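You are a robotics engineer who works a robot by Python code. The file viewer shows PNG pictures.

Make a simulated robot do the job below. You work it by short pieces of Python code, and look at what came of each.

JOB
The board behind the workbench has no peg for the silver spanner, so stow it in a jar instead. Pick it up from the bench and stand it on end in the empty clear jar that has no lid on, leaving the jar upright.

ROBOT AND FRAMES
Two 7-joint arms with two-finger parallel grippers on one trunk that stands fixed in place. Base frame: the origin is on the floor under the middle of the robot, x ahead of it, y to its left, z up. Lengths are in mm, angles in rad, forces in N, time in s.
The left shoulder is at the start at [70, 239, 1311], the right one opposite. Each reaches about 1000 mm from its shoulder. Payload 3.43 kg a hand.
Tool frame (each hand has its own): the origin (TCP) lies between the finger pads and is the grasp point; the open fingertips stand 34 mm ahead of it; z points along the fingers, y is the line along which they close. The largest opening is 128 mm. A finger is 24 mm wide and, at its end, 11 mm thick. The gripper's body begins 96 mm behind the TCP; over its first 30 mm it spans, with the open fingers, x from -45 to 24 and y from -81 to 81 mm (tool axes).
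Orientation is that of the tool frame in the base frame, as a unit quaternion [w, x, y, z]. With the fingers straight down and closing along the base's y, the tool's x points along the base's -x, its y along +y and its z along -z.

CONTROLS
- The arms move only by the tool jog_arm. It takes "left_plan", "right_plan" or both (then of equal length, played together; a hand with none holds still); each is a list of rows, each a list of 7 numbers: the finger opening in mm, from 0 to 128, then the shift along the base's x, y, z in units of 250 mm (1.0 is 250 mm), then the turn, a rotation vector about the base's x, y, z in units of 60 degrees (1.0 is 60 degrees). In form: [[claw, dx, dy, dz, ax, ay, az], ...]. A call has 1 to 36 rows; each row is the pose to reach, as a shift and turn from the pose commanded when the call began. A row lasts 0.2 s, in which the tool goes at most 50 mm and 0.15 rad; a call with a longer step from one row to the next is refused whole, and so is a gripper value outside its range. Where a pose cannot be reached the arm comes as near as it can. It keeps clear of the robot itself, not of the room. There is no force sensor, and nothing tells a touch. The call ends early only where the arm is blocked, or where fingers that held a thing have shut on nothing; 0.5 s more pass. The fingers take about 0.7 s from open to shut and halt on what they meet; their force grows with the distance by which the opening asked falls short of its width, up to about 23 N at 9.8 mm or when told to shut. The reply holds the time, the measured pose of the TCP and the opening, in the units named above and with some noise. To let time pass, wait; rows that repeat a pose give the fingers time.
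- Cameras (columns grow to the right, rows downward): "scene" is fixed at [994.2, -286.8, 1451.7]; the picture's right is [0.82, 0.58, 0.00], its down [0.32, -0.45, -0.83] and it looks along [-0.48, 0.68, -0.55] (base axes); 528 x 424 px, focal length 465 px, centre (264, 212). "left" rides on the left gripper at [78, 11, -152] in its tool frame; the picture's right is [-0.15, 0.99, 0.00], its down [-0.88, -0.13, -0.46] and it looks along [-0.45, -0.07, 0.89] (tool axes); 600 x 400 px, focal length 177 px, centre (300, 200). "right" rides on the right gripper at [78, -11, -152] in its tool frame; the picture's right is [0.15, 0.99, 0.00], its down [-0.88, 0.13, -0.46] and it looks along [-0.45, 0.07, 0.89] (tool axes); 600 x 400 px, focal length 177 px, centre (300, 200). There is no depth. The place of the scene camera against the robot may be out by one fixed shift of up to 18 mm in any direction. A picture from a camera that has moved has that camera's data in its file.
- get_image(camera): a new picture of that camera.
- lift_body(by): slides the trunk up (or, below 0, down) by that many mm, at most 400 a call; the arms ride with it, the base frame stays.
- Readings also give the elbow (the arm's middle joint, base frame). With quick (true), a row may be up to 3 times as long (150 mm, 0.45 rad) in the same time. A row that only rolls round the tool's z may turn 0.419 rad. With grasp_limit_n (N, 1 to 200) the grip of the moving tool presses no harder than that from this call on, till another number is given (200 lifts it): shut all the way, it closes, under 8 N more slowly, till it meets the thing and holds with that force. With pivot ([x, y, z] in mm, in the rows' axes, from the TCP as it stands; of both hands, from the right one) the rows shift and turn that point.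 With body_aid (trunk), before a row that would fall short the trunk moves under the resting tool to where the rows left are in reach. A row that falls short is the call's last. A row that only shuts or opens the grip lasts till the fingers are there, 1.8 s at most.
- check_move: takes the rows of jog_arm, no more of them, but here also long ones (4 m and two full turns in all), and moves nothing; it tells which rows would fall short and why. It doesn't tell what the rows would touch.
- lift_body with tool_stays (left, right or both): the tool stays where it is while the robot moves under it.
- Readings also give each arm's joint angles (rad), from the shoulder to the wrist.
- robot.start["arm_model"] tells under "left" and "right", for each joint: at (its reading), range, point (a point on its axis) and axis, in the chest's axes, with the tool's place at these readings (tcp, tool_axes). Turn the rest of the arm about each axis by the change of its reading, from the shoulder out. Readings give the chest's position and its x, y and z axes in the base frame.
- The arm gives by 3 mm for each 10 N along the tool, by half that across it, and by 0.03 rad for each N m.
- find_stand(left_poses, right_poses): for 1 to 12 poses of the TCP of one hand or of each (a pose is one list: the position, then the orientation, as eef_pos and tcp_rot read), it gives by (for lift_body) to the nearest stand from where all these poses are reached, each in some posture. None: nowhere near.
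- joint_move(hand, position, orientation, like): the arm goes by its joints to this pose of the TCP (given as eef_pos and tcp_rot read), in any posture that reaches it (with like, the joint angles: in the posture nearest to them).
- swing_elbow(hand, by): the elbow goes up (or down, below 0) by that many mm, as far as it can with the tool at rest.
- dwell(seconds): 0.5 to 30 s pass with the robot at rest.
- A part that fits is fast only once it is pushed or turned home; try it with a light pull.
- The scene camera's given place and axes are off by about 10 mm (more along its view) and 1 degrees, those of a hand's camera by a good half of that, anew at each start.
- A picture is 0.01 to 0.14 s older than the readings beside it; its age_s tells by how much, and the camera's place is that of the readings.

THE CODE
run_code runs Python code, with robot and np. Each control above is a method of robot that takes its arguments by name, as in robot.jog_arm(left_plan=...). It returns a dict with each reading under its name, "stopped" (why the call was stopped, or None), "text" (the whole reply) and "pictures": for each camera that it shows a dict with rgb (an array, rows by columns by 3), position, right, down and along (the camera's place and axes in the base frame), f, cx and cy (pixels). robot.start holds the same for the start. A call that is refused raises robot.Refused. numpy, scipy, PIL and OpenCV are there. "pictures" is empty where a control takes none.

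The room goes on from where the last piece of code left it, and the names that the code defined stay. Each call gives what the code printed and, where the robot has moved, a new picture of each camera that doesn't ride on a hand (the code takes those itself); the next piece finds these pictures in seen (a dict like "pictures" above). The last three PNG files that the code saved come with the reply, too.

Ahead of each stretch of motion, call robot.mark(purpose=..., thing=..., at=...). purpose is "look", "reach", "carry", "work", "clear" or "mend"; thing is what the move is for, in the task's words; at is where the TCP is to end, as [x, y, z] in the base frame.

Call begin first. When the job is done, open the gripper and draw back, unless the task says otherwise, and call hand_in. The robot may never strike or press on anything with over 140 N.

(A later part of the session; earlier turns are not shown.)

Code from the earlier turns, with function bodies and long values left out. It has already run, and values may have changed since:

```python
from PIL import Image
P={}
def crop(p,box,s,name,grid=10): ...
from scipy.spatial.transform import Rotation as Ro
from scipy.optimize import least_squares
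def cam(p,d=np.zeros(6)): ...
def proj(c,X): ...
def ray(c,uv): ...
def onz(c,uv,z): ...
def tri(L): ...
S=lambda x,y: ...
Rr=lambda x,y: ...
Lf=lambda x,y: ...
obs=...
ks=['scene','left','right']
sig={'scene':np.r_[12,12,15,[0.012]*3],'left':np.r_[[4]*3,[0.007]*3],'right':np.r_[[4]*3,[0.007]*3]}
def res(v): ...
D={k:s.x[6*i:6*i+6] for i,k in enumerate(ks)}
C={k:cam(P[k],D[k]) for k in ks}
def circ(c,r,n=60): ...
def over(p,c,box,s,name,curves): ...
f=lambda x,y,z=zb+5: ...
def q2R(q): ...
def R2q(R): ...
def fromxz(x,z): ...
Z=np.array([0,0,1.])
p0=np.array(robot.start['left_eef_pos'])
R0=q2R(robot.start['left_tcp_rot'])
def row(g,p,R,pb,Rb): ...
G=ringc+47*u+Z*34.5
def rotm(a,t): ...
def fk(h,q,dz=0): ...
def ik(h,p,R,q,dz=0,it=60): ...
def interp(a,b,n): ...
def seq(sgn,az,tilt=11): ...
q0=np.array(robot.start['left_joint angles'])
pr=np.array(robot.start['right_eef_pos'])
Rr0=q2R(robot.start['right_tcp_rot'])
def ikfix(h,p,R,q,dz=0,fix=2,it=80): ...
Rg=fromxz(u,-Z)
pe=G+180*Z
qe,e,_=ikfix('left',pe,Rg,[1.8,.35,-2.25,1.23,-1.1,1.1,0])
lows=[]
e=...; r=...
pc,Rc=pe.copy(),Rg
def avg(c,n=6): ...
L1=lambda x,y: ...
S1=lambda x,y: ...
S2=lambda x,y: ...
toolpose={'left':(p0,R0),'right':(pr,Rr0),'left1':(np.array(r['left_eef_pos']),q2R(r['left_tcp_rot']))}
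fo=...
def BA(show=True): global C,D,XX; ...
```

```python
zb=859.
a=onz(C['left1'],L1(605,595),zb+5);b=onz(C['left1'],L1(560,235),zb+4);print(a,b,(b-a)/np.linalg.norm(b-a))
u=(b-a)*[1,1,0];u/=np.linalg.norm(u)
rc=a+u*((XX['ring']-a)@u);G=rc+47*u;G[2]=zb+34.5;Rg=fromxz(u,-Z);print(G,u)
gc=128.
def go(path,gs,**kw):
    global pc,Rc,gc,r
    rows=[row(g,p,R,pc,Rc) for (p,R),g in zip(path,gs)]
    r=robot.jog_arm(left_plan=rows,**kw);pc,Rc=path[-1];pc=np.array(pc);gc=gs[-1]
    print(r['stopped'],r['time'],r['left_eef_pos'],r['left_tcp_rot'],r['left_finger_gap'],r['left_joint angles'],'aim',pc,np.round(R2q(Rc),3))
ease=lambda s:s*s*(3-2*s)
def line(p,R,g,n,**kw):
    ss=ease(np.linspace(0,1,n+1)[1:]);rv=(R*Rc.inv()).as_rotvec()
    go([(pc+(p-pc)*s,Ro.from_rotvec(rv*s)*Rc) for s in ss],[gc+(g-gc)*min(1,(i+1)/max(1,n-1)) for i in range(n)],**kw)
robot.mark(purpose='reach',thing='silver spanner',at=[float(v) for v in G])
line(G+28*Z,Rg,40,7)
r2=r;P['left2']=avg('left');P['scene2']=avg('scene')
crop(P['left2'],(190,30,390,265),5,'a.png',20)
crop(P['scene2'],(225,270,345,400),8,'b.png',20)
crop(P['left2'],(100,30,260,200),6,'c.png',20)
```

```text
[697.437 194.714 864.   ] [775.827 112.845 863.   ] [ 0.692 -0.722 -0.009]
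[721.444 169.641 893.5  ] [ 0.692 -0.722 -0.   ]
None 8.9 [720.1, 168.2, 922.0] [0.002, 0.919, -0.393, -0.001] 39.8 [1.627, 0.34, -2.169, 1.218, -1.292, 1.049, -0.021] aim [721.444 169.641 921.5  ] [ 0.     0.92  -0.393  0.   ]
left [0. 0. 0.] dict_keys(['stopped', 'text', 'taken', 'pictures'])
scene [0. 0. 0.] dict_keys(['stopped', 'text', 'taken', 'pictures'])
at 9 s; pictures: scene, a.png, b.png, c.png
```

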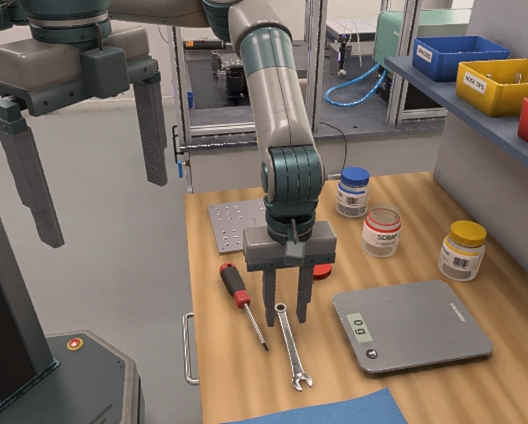

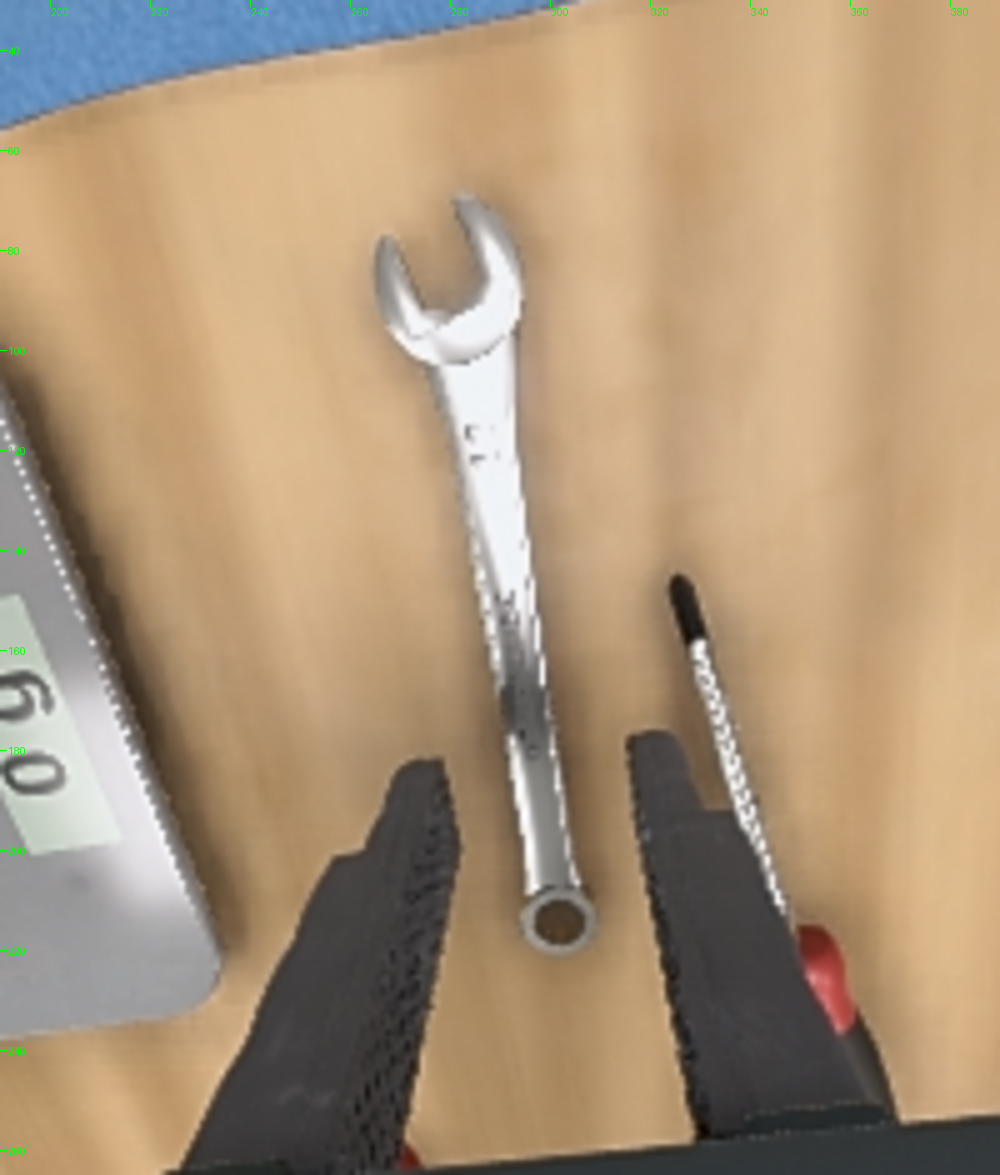

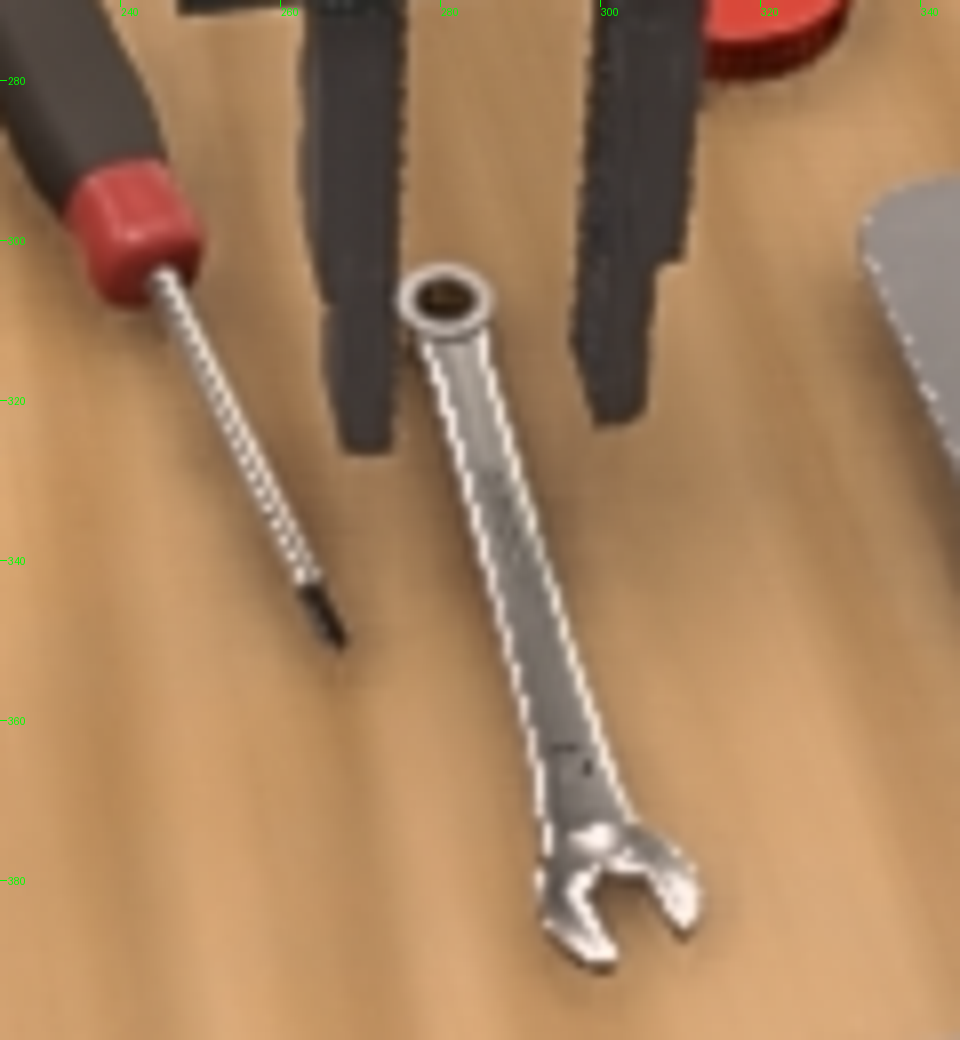

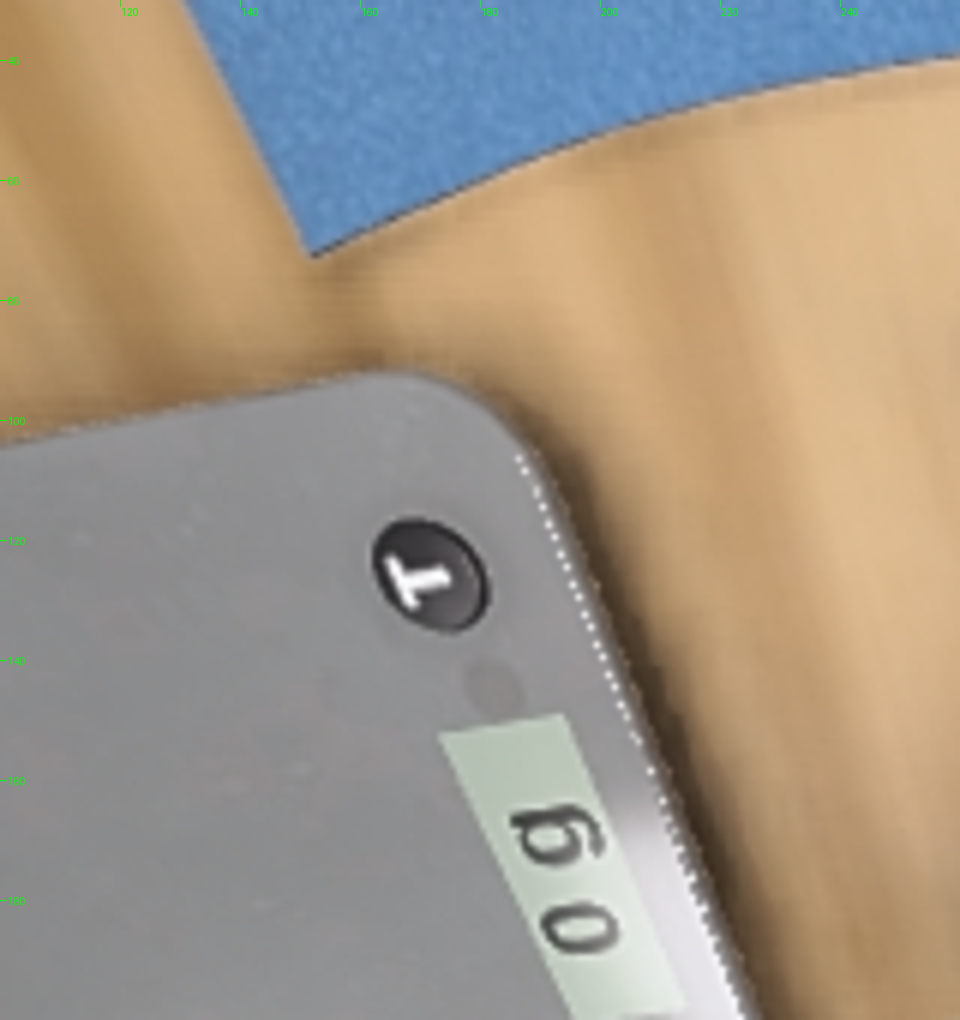

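```python
L2=lambda x,y:(190+x/5,30+y/5);L2b=lambda x,y:(100+x/6,30+y/6);S3=lambda x,y:(225+x/8,270+y/8)
for n,xy in dict(ring=(559,920),sdtip=(677,575),jaw=(457,314),disp1=(122,842),disp2=(31,856)).items(): obs[n]['left2']=L2(*xy)
for n,xy in dict(T=(430,574),cloth=(313,256),disp3=(438,734),disp4=(563,713)).items(): obs[n]['left2']=L2b(*xy)
obs['t1']=dict(left2=L2(463,196),left1=L1(550,99),scene=S3(603,966))
obs['t2']=dict(left2=L2(387,236),left1=L1(498,122),scene=S3(686,932))
obs['txt']=dict(left2=L2(482,443),scene=S2(418,698))
toolpose['left2']=(np.array(r2['left_eef_pos']),q2R(r2['left_tcp_rot']))
fo+=[('left2','left2',1,-19.9,L2(443,759)),('left2','left2',1,19.9,L2(627,735)),('left2','left2',-1,-19.9,L2(461,845)),
('scene','left2',1,19.9,S3(393,455)),('scene','left2',1,-19.9,S3(594,427)),('scene','left2',-1,-19.9,S3(571,345))]
BA()
print()
for k in ('left','left1','left2'):
    p,R=toolpose[k];print(k,R.inv().apply(P[k]['position']-p),R.inv().apply(C[k]['o']-p))
```

```text
46.66569281538702 120 10.940075841854801
[[-6.836  0.234  2.18  -0.006  0.014  0.005]
 [-0.055 -2.526  3.301 -0.005  0.006 -0.017]
 [-2.845 -2.277 -1.795 -0.002  0.011 -0.008]]
A [376.5 377.9 868.5] [1.  1.2 1.2] 0.3
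B [498.1 514.8 868.7] [1.2 1.2 1.2] 0.6
C [629.5 398.2 868.5] [0.9 1.  1.2] 0.3
D [507.7 260.4 868.4] [0.8 0.9 1.2] 0.6
corner [288.4 395.4 859.7] [1.2 1.4 1.8] 0.5
redlid [685.4 332.5 871.4] [0.7 1.  1.4] 0.2
ring [689.1 202.8 868.5] [0.6 0.7 1.3] 0.4
sdtip [720.6 115.5 864.7] [0.5 0.5 1.3] 0.4
blue [648.8 564.7 954.1] [1.3 1.4 1.4] 0.7
T [860.3 191.3 878.3] [0.6 0.8 1.3] 0.3
cloth [900.1 162.9 859.7] [0.7 0.8 1.3] 1.0
yellow [910.1 485.9 955.5] [1.1 2.4 1.8] 0.4
jaw [789.7 102.9 862.4] [0.6 0.6 1.3] 0.8
disp1 [792.3 243.  877.2] [0.5 1.3 1.8] 0.1
disp2 [809.  260.5 876.5] [0.5 1.3 1.7] 0.2
disp3 [851.4 217.9 876.4] [0.6 1.  1.4] 0.1
disp4 [834.4 200.7 877.1] [0.5 0.9 1.4] 0.0
sdhole [564.5 220.6 890.5] [0.8 0.8 1.2] 0.8
jarring [758.3 468.9 935.3] [1.1 2.3 2. ] 0.2
t1 [798.7  85.6 861.5] [0.5 0.6 1.3] 0.4
t2 [807.3  99.7 861.9] [0.5 0.6 1.3] 0.1
txt [771.7 119.  864.6] [0.5 0.6 1.5] 0.1
left1 [-0.2 -0.5]; left1 [ 0.1 -0.3]; left1 [-0.9 -0.2]; left1 [-0.8  0. ]; scene [ 0.8 -0.8]; scene [-0.4 -0.2]; scene [-0.4 -0.2]; right [ 0.1 -0.5]; right [-0.5 -0.7]; right [-0.3  0.2]; right [-0.2  0.4]; left2 [ 0.6 -0.2]; left2 [-0.1  0.2]; left2 [0.4 0.1]; scene [ 0.6 -0.7]; scene [-0.1 -0.2]; scene [-0.3  0.2]; 
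left [  77.202   10.395 -151.089] [  77.9     10.514 -147.039]
left1 [  77.572   13.066 -153.9  ] [  79.013   12.87  -149.346]
left2 [  78.804   12.247 -151.768] [  78.969   12.511 -148.008]
at 9 s; pictures: none, as the robot has not moved
```

```python
a=onz(C['left2'],L2(551,870),865.5);b=onz(C['left2'],L2(486,450),864.5)
u=(b-a)*[1,1,0];u/=np.linalg.norm(u)
rc=a+u*((XX['ring']-a)@u);G=rc+42*u;G[2]=893.2;Rg=fromxz(u,-Z);print(G,u,rc)
robot.mark(purpose='reach',thing='silver spanner',at=[float(v) for v in G])
ss=[.25,.6,.85,.97,1,1,1]
go([(pc+(G-pc)*s,Rg) for s in ss],[36,32,28,28,28,20,0])
r3=r;P['left3']=avg('left',2);P['scene3']=avg('scene',2)
crop(P['left3'],(220,30,380,265),4,'a.png',20)
crop(P['scene3'],(225,270,345,400),7,'b.png',20)
```

```text
[718.587 172.877 893.2  ] [ 0.696 -0.719 -0.   ] [689.375 203.054 865.5  ]
None 10.7 [717.4, 171.4, 893.2] [0.002, 0.921, -0.389, 0.0] 12.2 [1.585, 0.337, -2.178, 1.197, -1.312, 1.018, -0.016] aim [718.587 172.877 893.2  ] [ 0.     0.921 -0.39   0.   ]
left [0. 0. 0.] dict_keys(['stopped', 'text', 'taken', 'pictures'])
scene [0. 0. 0.] dict_keys(['stopped', 'text', 'taken', 'pictures'])
at 11 s; pictures: scene, a.png, b.png
```

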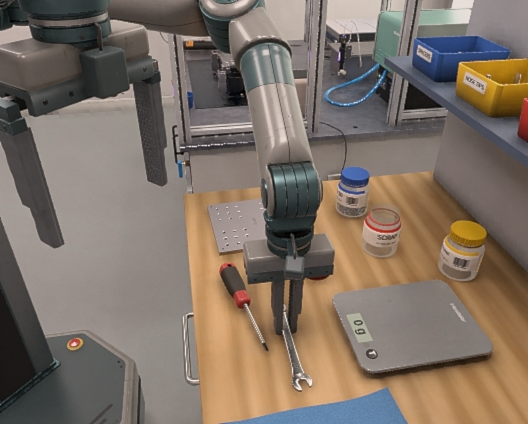

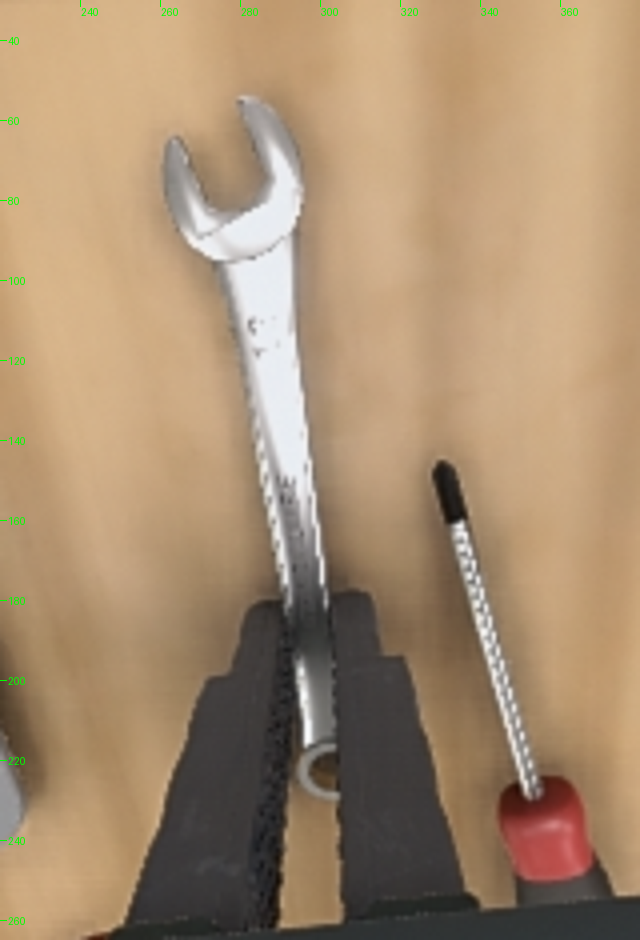

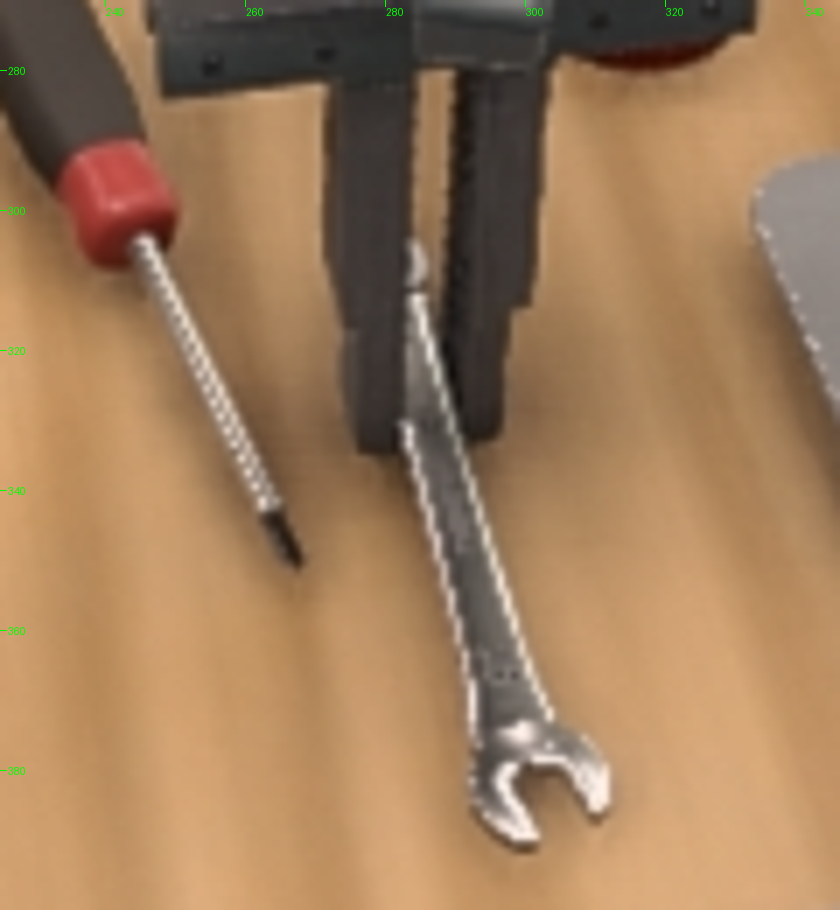

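```python
jar=np.array([758.3,468.9,zb])
az=np.radians(55);t=np.radians(14)
h=np.array([np.cos(az),np.sin(az),0]);zz=np.cos(t)*h-np.sin(t)*Z; up=np.cos(t)*Z+np.sin(t)*h
Rp=fromxz(-up,zz);tipT=np.array([118.5,-3,31.])
pin=jar+4*Z-Rp.apply(tipT);pab=pin+112*Z;print(pin,pab)
robot.mark(purpose='carry',thing='silver spanner',at=[float(v) for v in pin])
line(pc+55*Z,Rc,0,4)
P['left4']=avg('left',2);P['scene4']=avg('scene',2)
crop(P['left4'],(220,30,380,265),4,'a.png',20)
crop(P['scene4'],(225,250,345,400),6,'b.png',20)
```

```text
[755.033 469.465 985.48 ] [ 755.033  469.465 1097.48 ]
None 12.0 [718.6, 172.2, 946.5] [0.001, 0.921, -0.389, -0.001] 12.2 [1.665, 0.361, -2.154, 1.257, -1.292, 1.082, 0.0] aim [718.587 172.877 948.2  ] [ 0.     0.921 -0.39   0.   ]
left [0. 0. 0.] dict_keys(['stopped', 'text', 'taken', 'pictures'])
scene [0. 0. 0.] dict_keys(['stopped', 'text', 'taken', 'pictures'])
at 12 s; pictures: scene, a.png, b.png
```

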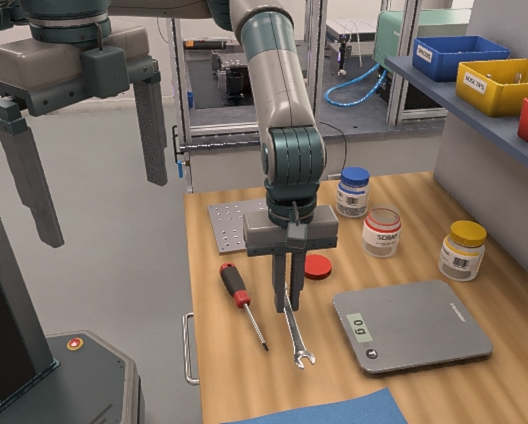

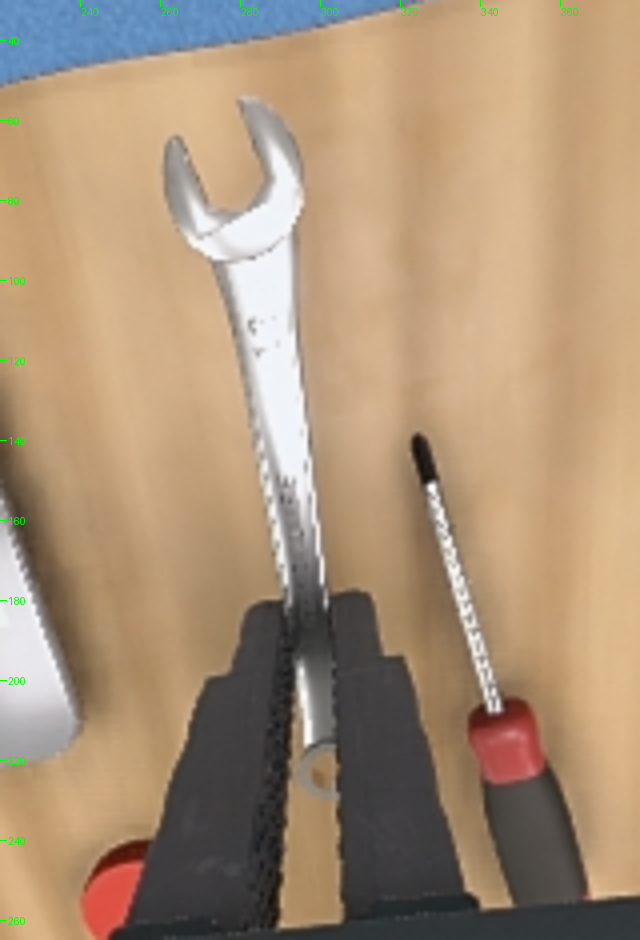

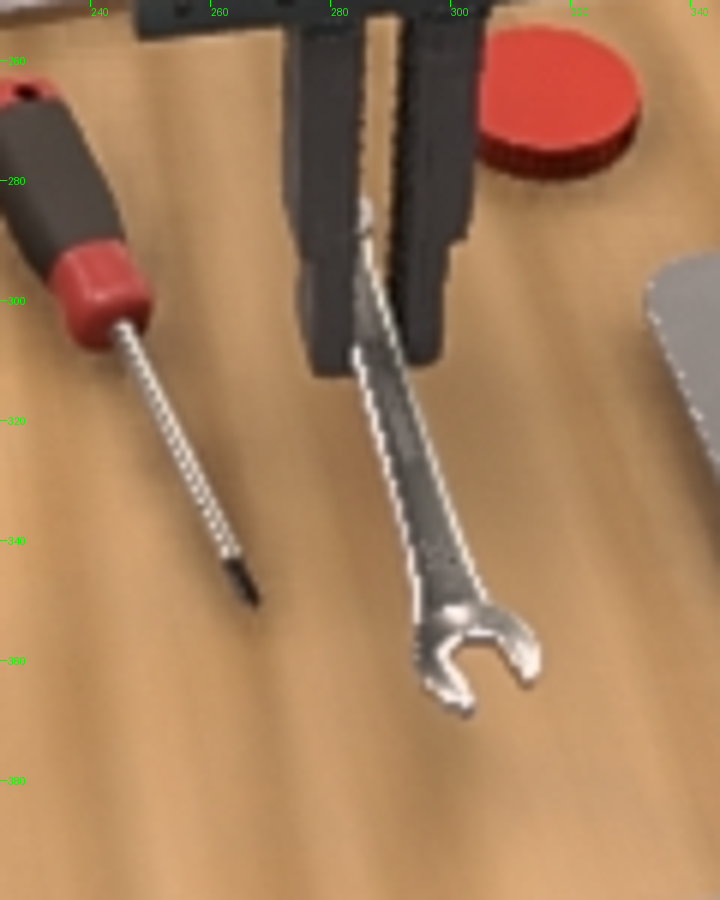

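```python
crop(P['scene'],(370,20,528,190),6,'a.png',20)
crop(P['right'],(450,280,600,400),7,'b.png',20)
Image.fromarray(P['left4']['rgb']).resize((1200,800),Image.LANCZOS).save('c.png')
```

```text
at 12 s; pictures: a.png, b.png, c.png
```

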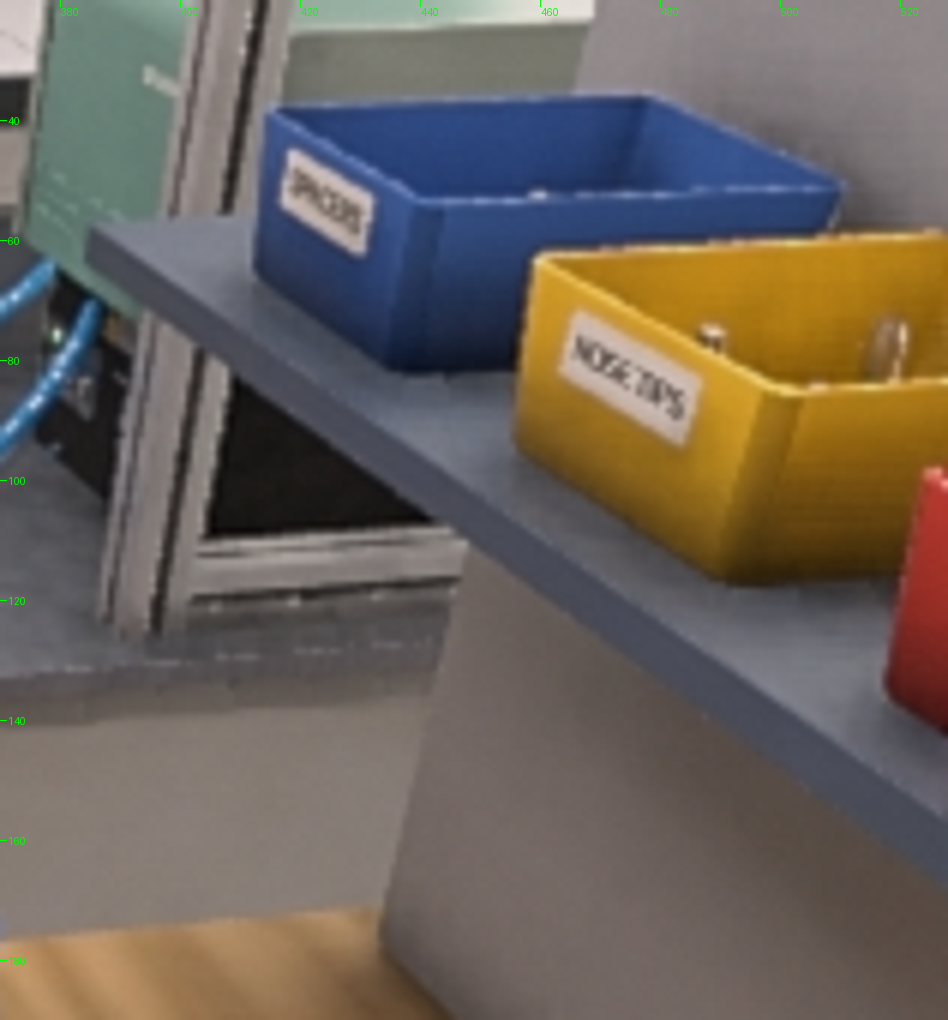

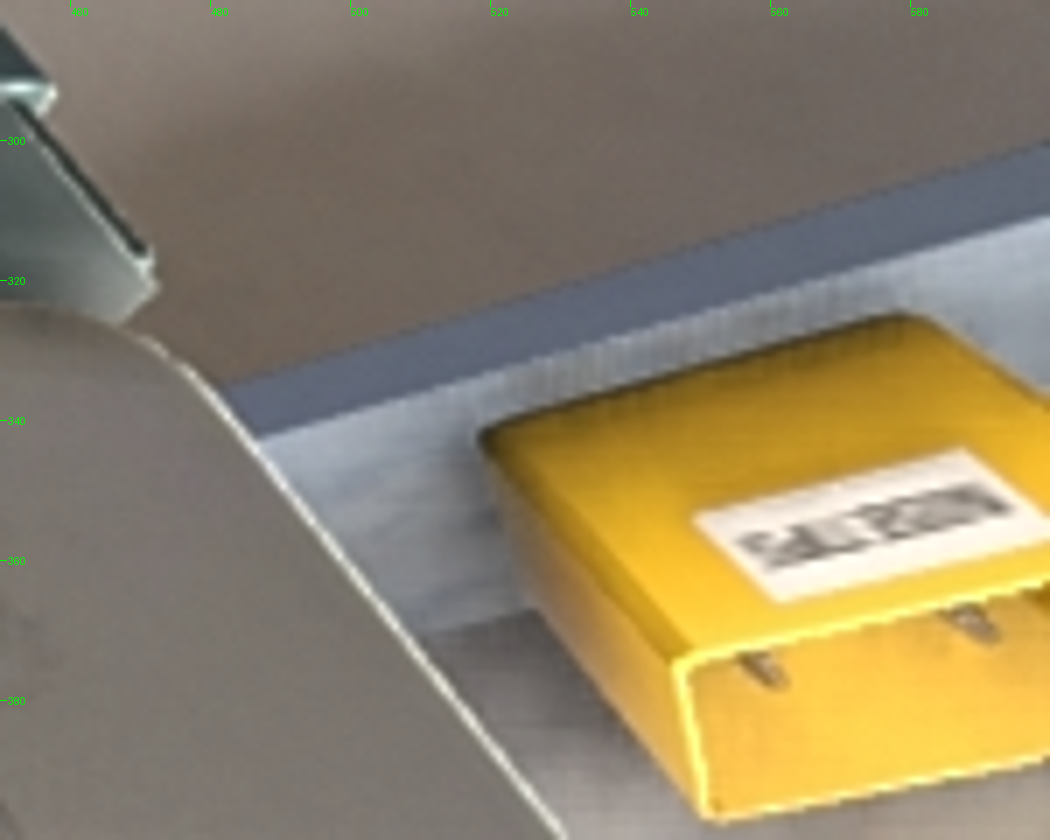

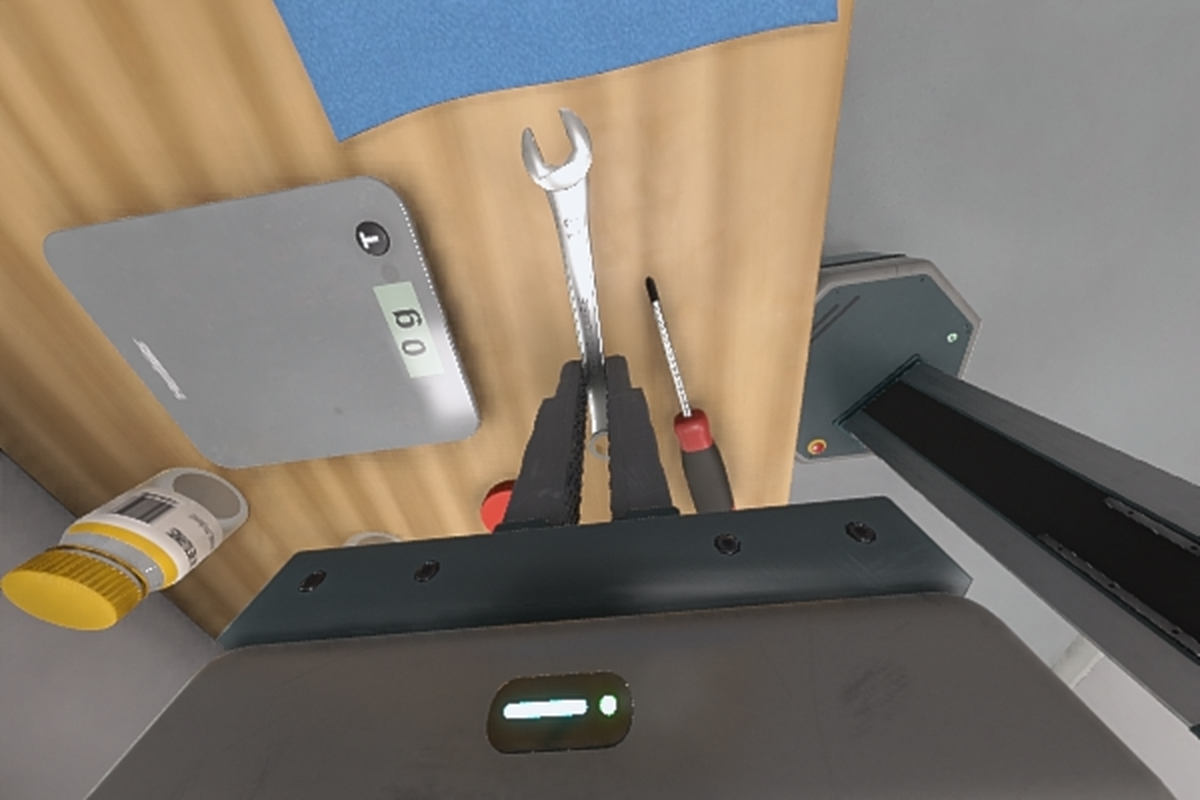

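```python
def plane(c,a,b):
    n=np.cross(ray(c,a),ray(c,b));n/=np.linalg.norm(n);return n,n@c['o']
n1,d1=plane(C['scene'],(370+87/6,20+262/6),(370+947/6,20+883/6));n2,d2=plane(C['right'],(450+222/7,280+391/7),(600,280+142/7))
dd=np.cross(n1,n2);dd/=np.linalg.norm(dd);E=np.linalg.solve(np.array([n1,n2,dd]),[d1,d2,dd@jar]);nn=np.cross(dd,Z);nn*=np.sign(nn[0])
print('shelf lower edge',E,dd,(E-jar)@nn)
def pose(tilt,tip):
    t=np.radians(tilt);zz=np.cos(t)*h-np.sin(t)*Z; up=np.cos(t)*Z+np.sin(t)*h
    R=fromxz(-up,zz);return tip-R.apply(tipT),R
pab,Rab=pose(9,jar+110*Z-3*h)
N=19;rv=(Rab*Rc.inv()).as_rotvec();print(np.linalg.norm(rv))
path=[]
for s0 in np.linspace(0,1,N+1)[1:]:
    s=ease(s0);p=pc+(pab-pc)*s;p[2]=pc[2]+(pab[2]-pc[2])*ease(min(1,s0/0.75))
    path.append((p,Ro.from_rotvec(rv*s)*Rc))
q=np.array(r['left_joint angles'])
for p,R in path:
    q,e,pts=ik('left',p,R,q);ring=p+R.apply([-53,0,30])
    print(p.round(),'tip',(p+R.apply(tipT)).round(),'ring n,z',round((ring-E)@nn),round(ring[2]-E[2]),'cam',(p+R.apply([78,11,-152])).round(),q.round(2),round(e,3))
print(robot.check_move(left_plan=[row(0,p,R,pc,Rc) for p,R in path+[pose(14,jar+4*Z)]])['text'])
```

```text
shelf lower edge [ 804.316  516.64  1161.961] [-0.7    0.714 -0.006] 66.27845583917542
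1.888233087573068
[719. 175. 950.] tip [803.  92. 918.] ring n,z -299 -241 cam [ 765.  109. 1101.] [ 1.67  0.35 -2.15  1.23 -1.29  1.1  -0.03] 0.0
[719. 182. 956.] tip [801.  97. 921.] ring n,z -292 -234 cam [ 764.  109. 1105.] [ 1.68  0.35 -2.16  1.23 -1.29  1.13 -0.05] 0.0
[721. 192. 965.] tip [798. 106. 924.] ring n,z -281 -223 cam [ 763.  110. 1109.] [ 1.7   0.34 -2.18  1.23 -1.31  1.16 -0.08] 0.0
[722. 205. 976.] tip [795. 119. 929.] ring n,z -266 -209 cam [ 760.  111. 1113.] [ 1.73  0.33 -2.21  1.23 -1.33  1.21 -0.11] 0.0
[723. 222. 989.] tip [791. 135. 934.] ring n,z -249 -191 cam [ 756.  114. 1117.] [ 1.75  0.31 -2.24  1.24 -1.36  1.26 -0.16] 0.0
[ 725.  240. 1003.] tip [786. 155. 939.] ring n,z -230 -172 cam [ 750.  118. 1120.] [ 1.78  0.3  -2.28  1.25 -1.4   1.3  -0.21] 0.0
[ 727.  261. 1018.] tip [780. 178. 945.] ring n,z -209 -151 cam [ 743.  125. 1121.] [ 1.81  0.28 -2.32  1.27 -1.45  1.34 -0.26] 0.0
[ 730.  282. 1033.] tip [775. 204. 950.] ring n,z -188 -129 cam [ 734.  135. 1120.] [ 1.84  0.27 -2.37  1.3  -1.51  1.37 -0.31] 0.0
[ 732.  304. 1047.] tip [770. 233. 955.] ring n,z -166 -107 cam [ 724.  148. 1116.] [ 1.87  0.26 -2.42  1.34 -1.59  1.4  -0.35] 0.0
[ 734.  327. 1060.] tip [765. 264. 960.] ring n,z -145 -87 cam [ 712.  165. 1111.] [ 1.9   0.26 -2.48  1.38 -1.66  1.41 -0.39] 0.0
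[ 736.  349. 1072.] tip [761. 296. 965.] ring n,z -126 -68 cam [ 700.  185. 1103.] [ 1.92  0.25 -2.54  1.43 -1.75  1.42 -0.42] 0.0
[ 738.  371. 1081.] tip [758. 328. 968.] ring n,z -108 -53 cam [ 689.  207. 1094.] [ 1.92  0.28 -2.57  1.48 -1.88  1.45 -0.45] 0.0
[ 740.  391. 1088.] tip [756. 359. 971.] ring n,z -92 -41 cam [ 678.  232. 1084.] [ 1.91  0.31 -2.57  1.53 -2.02  1.5  -0.48] 0.0
[ 742.  409. 1091.] tip [755. 388. 971.] ring n,z -78 -33 cam [ 668.  256. 1072.] [ 1.89  0.35 -2.57  1.57 -2.15  1.55 -0.52] 0.0
[ 744.  426. 1091.] tip [755. 414. 969.] ring n,z -66 -29 cam [ 660.  280. 1060.] [ 1.87  0.4  -2.57  1.6  -2.28  1.58 -0.56] 0.0
[ 745.  439. 1091.] tip [755. 436. 969.] ring n,z -57 -27 cam [ 654.  300. 1050.] [ 1.85  0.43 -2.57  1.62 -2.39  1.61 -0.6 ] 0.0
[ 746.  449. 1091.] tip [756. 452. 969.] ring n,z -50 -25 cam [ 649.  317. 1043.] [ 1.83  0.46 -2.57  1.63 -2.48  1.63 -0.64] 0.0
[ 747.  456. 1091.] tip [756. 463. 969.] ring n,z -46 -24 cam [ 646.  328. 1039.] [ 1.82  0.48 -2.57  1.64 -2.53  1.64 -0.66] 0.0
[ 747.  458. 1091.] tip [757. 466. 969.] ring n,z -44 -23 cam [ 645.  332. 1038.] [ 1.82  0.49 -2.57  1.64 -2.55  1.64 -0.67] 0.0
every row is in reach
at 12 s; pictures: scene
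```

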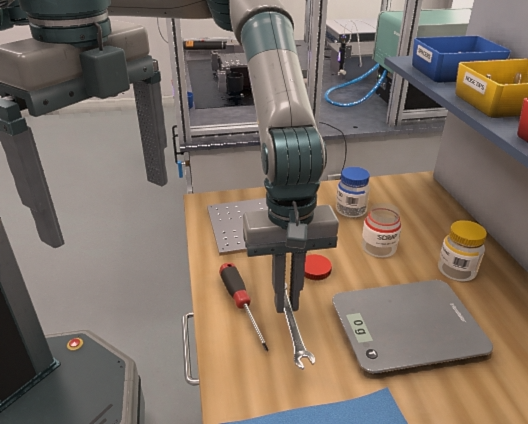

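```python
N=21;path=[]
for s0 in np.linspace(0,1,N+1)[1:]:
    s=ease(s0);p=pc+(pab-pc)*s;p[2]=pc[2]+(pab[2]-pc[2])*ease(min(1,s0/0.75))
    path.append((p,Ro.from_rotvec(rv*s)*Rc))
go(path,[0]*N);r5=r
P['left5']=avg('left');P['scene5']=avg('scene')
C['left5']=cam(P['left5'],D['left'])
pm,Rm=np.array(r['left_eef_pos']),q2R(r['left_tcp_rot'])
p3,R3=np.array(r3['left_eef_pos']),q2R(r3['left_tcp_rot'])
spT=np.array([Rg.inv().apply(XX[k]-G) for k in ('ring','jaw','t1','t2','jaw')]);print(spT)
cv=[circ(XX['jarring'],30),circ(jar,34),circ(XX['jarring']+[0,0,13],28),pm+Rm.apply(spT)]
over(P['scene5'],C['scene'],(340,150,425,265),9,'a.png',cv)
over(P['left5'],C['left5'],(190,0,370,130),6,'b.png',cv)
crop(P['left5'],(220,30,380,265),4,'c.png',20)
```

```text
None 16.6 [746.9, 458.6, 1090.7] [0.576, -0.351, 0.673, 0.302] 12.2 [1.763, 0.553, -2.449, 1.653, -2.634, 1.709, -0.737] aim [ 747.193  458.267 1090.891] [-0.576  0.351 -0.674 -0.3  ]
left [0. 0. 0.] dict_keys(['stopped', 'text', 'taken', 'pictures'])
scene [0. 0. 0.] dict_keys(['stopped', 'text', 'taken', 'pictures'])
[[-42.      0.317  24.675]
 [ 99.727  -2.477  30.799]
 [118.453   3.151  31.71 ]
 [114.301 -12.824  31.339]
 [ 99.727  -2.477  30.799]]
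at 17 s; pictures: scene, a.png, b.png, c.png
```

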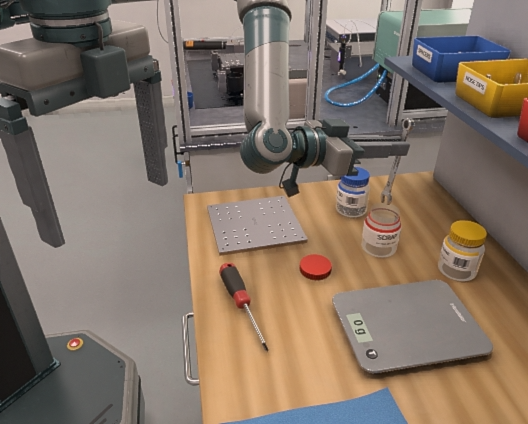

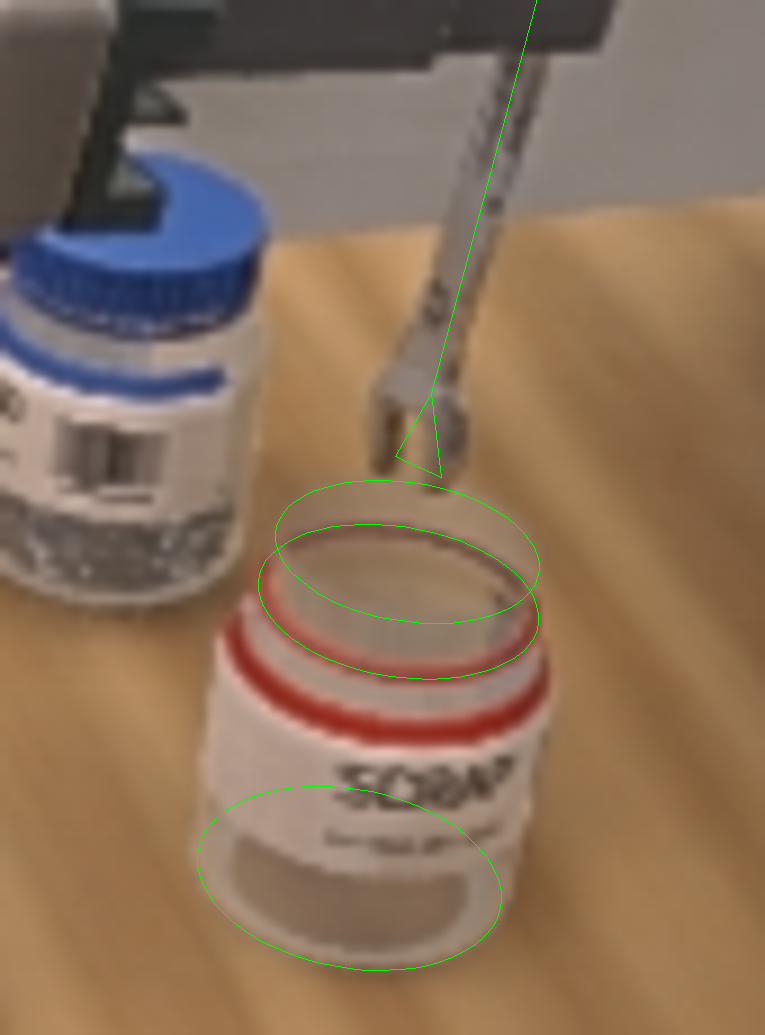

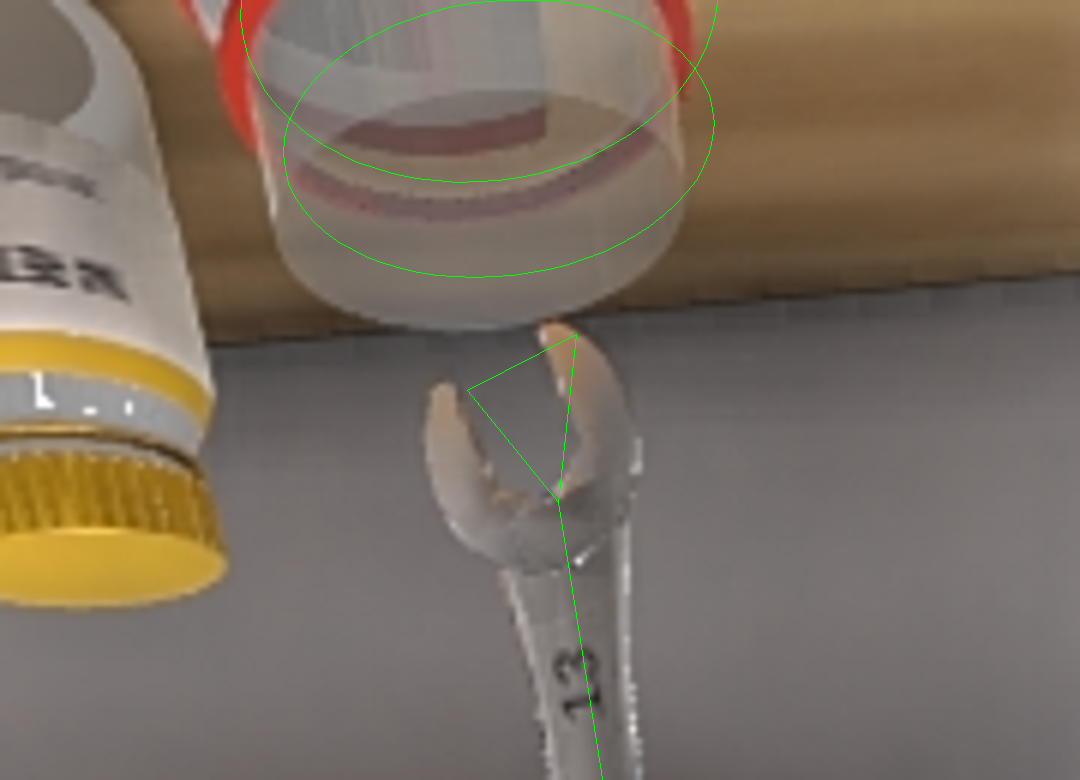

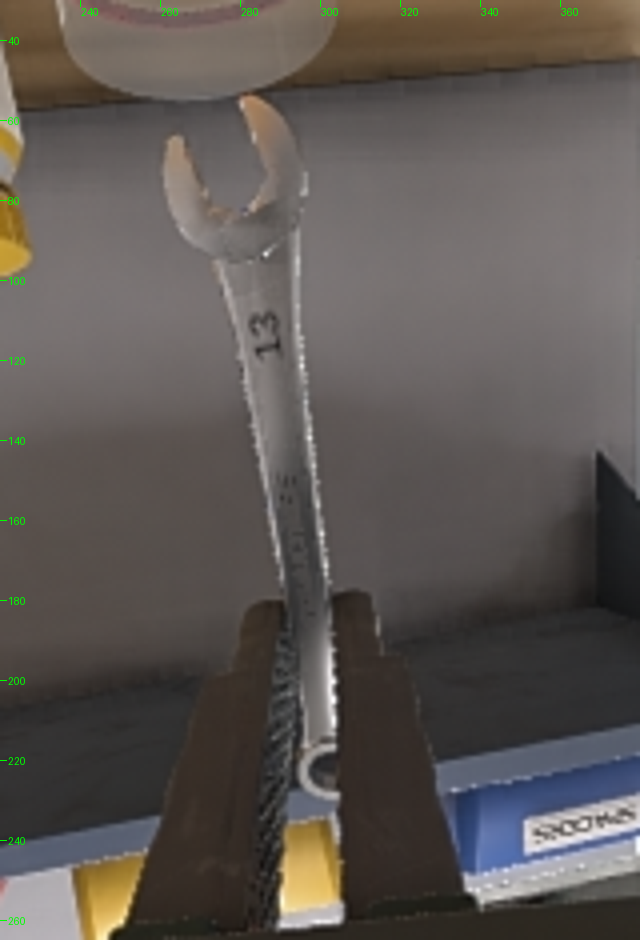

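```python
toolpose['left5']=(pm,Rm);toolpose['left3']=(p3,R3)
mo=[];mR=[]
for k in ('left','left1','left2','left3','left5'):
    p,R=toolpose[k];c=cam(P[k],D['left']);mo.append(R.inv().apply(c['o']-p));mR.append(R.inv()*Ro.from_matrix(c['R']));print(k,mo[-1],mR[-1].as_rotvec())
mo=np.mean(mo,0);mR=Ro.concatenate(mR).mean()
def handcam(p,R): return dict(o=p+R.apply(mo),R=(R*mR).as_matrix(),f=176.9,c=np.array([300,200.]))
L5=lambda x,y:(190+x/6,y/6);S5=lambda x,y:(340+x/9,150+y/9);SJ=lambda x,y:(350+x/14,195+y/14)
for c5 in (C['left5'],handcam(pm,Rm)):
    rim=[(c5,L5(*x)) for x in [(520,90),(400,108),(620,112),(480,330),(350,308),(280,240),(600,300),(680,222)]]+[(C['scene'],SJ(*x)) for x in [(450,113),(340,128),(600,140),(690,210)]]
    red=[(c5,L5(*x)) for x in [(300,180),(440,210),(560,190),(650,135)]]+[(C['scene'],SJ(*x)) for x in [(430,192),(268,275),(520,420),(688,335),(600,225),(350,380)]]
    def res(v):
        o=[]
        for L,z,rr in ((rim,v[2],v[3]),(red,v[4],v[5])):
            for c,uv in L: o.append(np.linalg.norm(onz(c,uv,z)[:2]-v[:2])-rr)
        return o
    s=least_squares(res,[758,469,948,28,935,29]);print(s.x,np.abs(s.fun).max())
    t1=tri([(c5,L5(552,322)),(C['scene'],S5(434,488))]);t2=tri([(c5,L5(443,383)),(C['scene'],S5(384,473))]);print(t1,t2,Rm.inv().apply(t1-pm),Rm.inv().apply(t2-pm))
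    print('by hand cam only',[ (lambda v:Rm.inv().apply(c5['o']-pm)+v*(31.5-Rm.inv().apply(c5['o']-pm)[2])/v[2])(Rm.inv().apply(ray(c5,uv))).round(1) for uv in (L5(552,322),L5(443,383),(296.3,179))])
print(pm+Rm.apply(spT))
```

```text
left [  77.943   10.462 -146.999] [-0.357 -0.405  1.663]
left1 [  78.311   13.128 -149.81 ] [-0.356 -0.407  1.665]
left2 [  79.55    12.302 -147.679] [-0.353 -0.407  1.664]
left3 [  79.412   11.759 -147.845] [-0.355 -0.409  1.663]
left5 [  78.79    10.154 -150.476] [-0.352 -0.406  1.662]
[760.12  463.518 956.184  25.963 939.961  29.301] 3.525648604407131
[759.722 476.012 962.445] [756.629 449.281 977.617] [123.424  -0.864  41.019] [112.04  -13.55   15.257]
by hand cam only [array([120.2,   0.1,  31.5]), array([115.6, -16. ,  31.5]), array([11.9, -3.1, 31.5])]
[759.876 464.872 956.588  25.565 939.838  29.876] 4.9211417204551395
[759.217 477.795 962.182] [756.106 451.101 977.28 ] [123.507   0.568  42.223] [112.192 -12.083  16.49 ]
by hand cam only [array([119.3,   1.9,  31.5]), array([114.8, -14. ,  31.5]), array([12.1, -1.5, 31.5])]
[[ 764.299  484.041 1128.422]
 [ 757.398  469.75   987.425]
 [ 751.62   471.368  968.793]
 [ 764.899  462.465  972.919]
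 [ 757.398  469.75   987.425]]
at 17 s; pictures: none, as the robot has not moved
```

```python
c5=handcam(pm,Rm)
t1=tri([(c5,L5(552,322)),(C['scene'],S5(384,473))]);t2=tri([(c5,L5(443,383)),(C['scene'],S5(434,488))]);print(t1,t2,Rm.inv().apply(t1-pm),Rm.inv().apply(t2-pm))
T1=pm+Rm.apply([119,2.5,31.5]);T2=pm+Rm.apply([114.6,-13.4,31.5])
o5=np.mean([proj(c5,T1)-L5(552,322),proj(c5,T2)-L5(443,383)],0);os_=np.mean([proj(C['scene'],T1)-S5(384,473),proj(C['scene'],T2)-S5(434,488)],0);print(o5,os_)
c5b=dict(c5,c=c5['c']-o5);csb=dict(C['scene'],c=C['scene']['c']-os_)
rim=[(c5b,L5(*x)) for x in [(520,90),(400,108),(620,112),(480,330),(350,308),(280,240),(600,300),(680,222)]]+[(csb,SJ(*x)) for x in [(450,113),(340,128),(600,140),(690,210)]]
red=[(c5b,L5(*x)) for x in [(300,180),(440,210),(560,190),(650,135)]]+[(csb,SJ(*x)) for x in [(430,192),(268,275),(520,420),(688,335),(600,225),(350,380)]]
def res(v):
    o=[]
    for L,z,rr in ((rim,v[2],v[3]),(red,v[4],v[5])):
        for c,uv in L: o.append(np.linalg.norm(proj(c,circ([v[0],v[1],z],rr,3000))-uv,axis=1).min())
    return o
s=least_squares(res,[759,466,950,27,937,29]);print(s.x,np.round(s.fun,1))
jv=s.x
cv=[circ([jv[0],jv[1],jv[2]],jv[3]),circ([jv[0],jv[1],jv[4]],jv[5]),circ([jv[0],jv[1],zb],33),circ([jv[0],jv[1],zb+3],26),[T1,T2]]
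over(P['scene5'],csb,(340,150,425,265),9,'a.png',cv)
over(P['left5'],c5b,(190,0,370,130),6,'b.png',cv)
```

```text
[750.99  467.588 967.829] [764.541 459.822 972.48 ] [119.933   1.509  28.435] [115.096 -14.04   29.059]
[0.809 0.248] [ 1.178 -1.19 ]
[759.884 469.111 955.723  26.812 939.782  29.529] [0.2 0.1 0.2 0.5 0.1 0.2 0.6 0.2 1.1 0.4 0.8 0.1 0.6 0.4 0.1 0.5 0.8 0.3 0.1 0.5 0.5 0.2]
at 17 s; pictures: a.png, b.png
```

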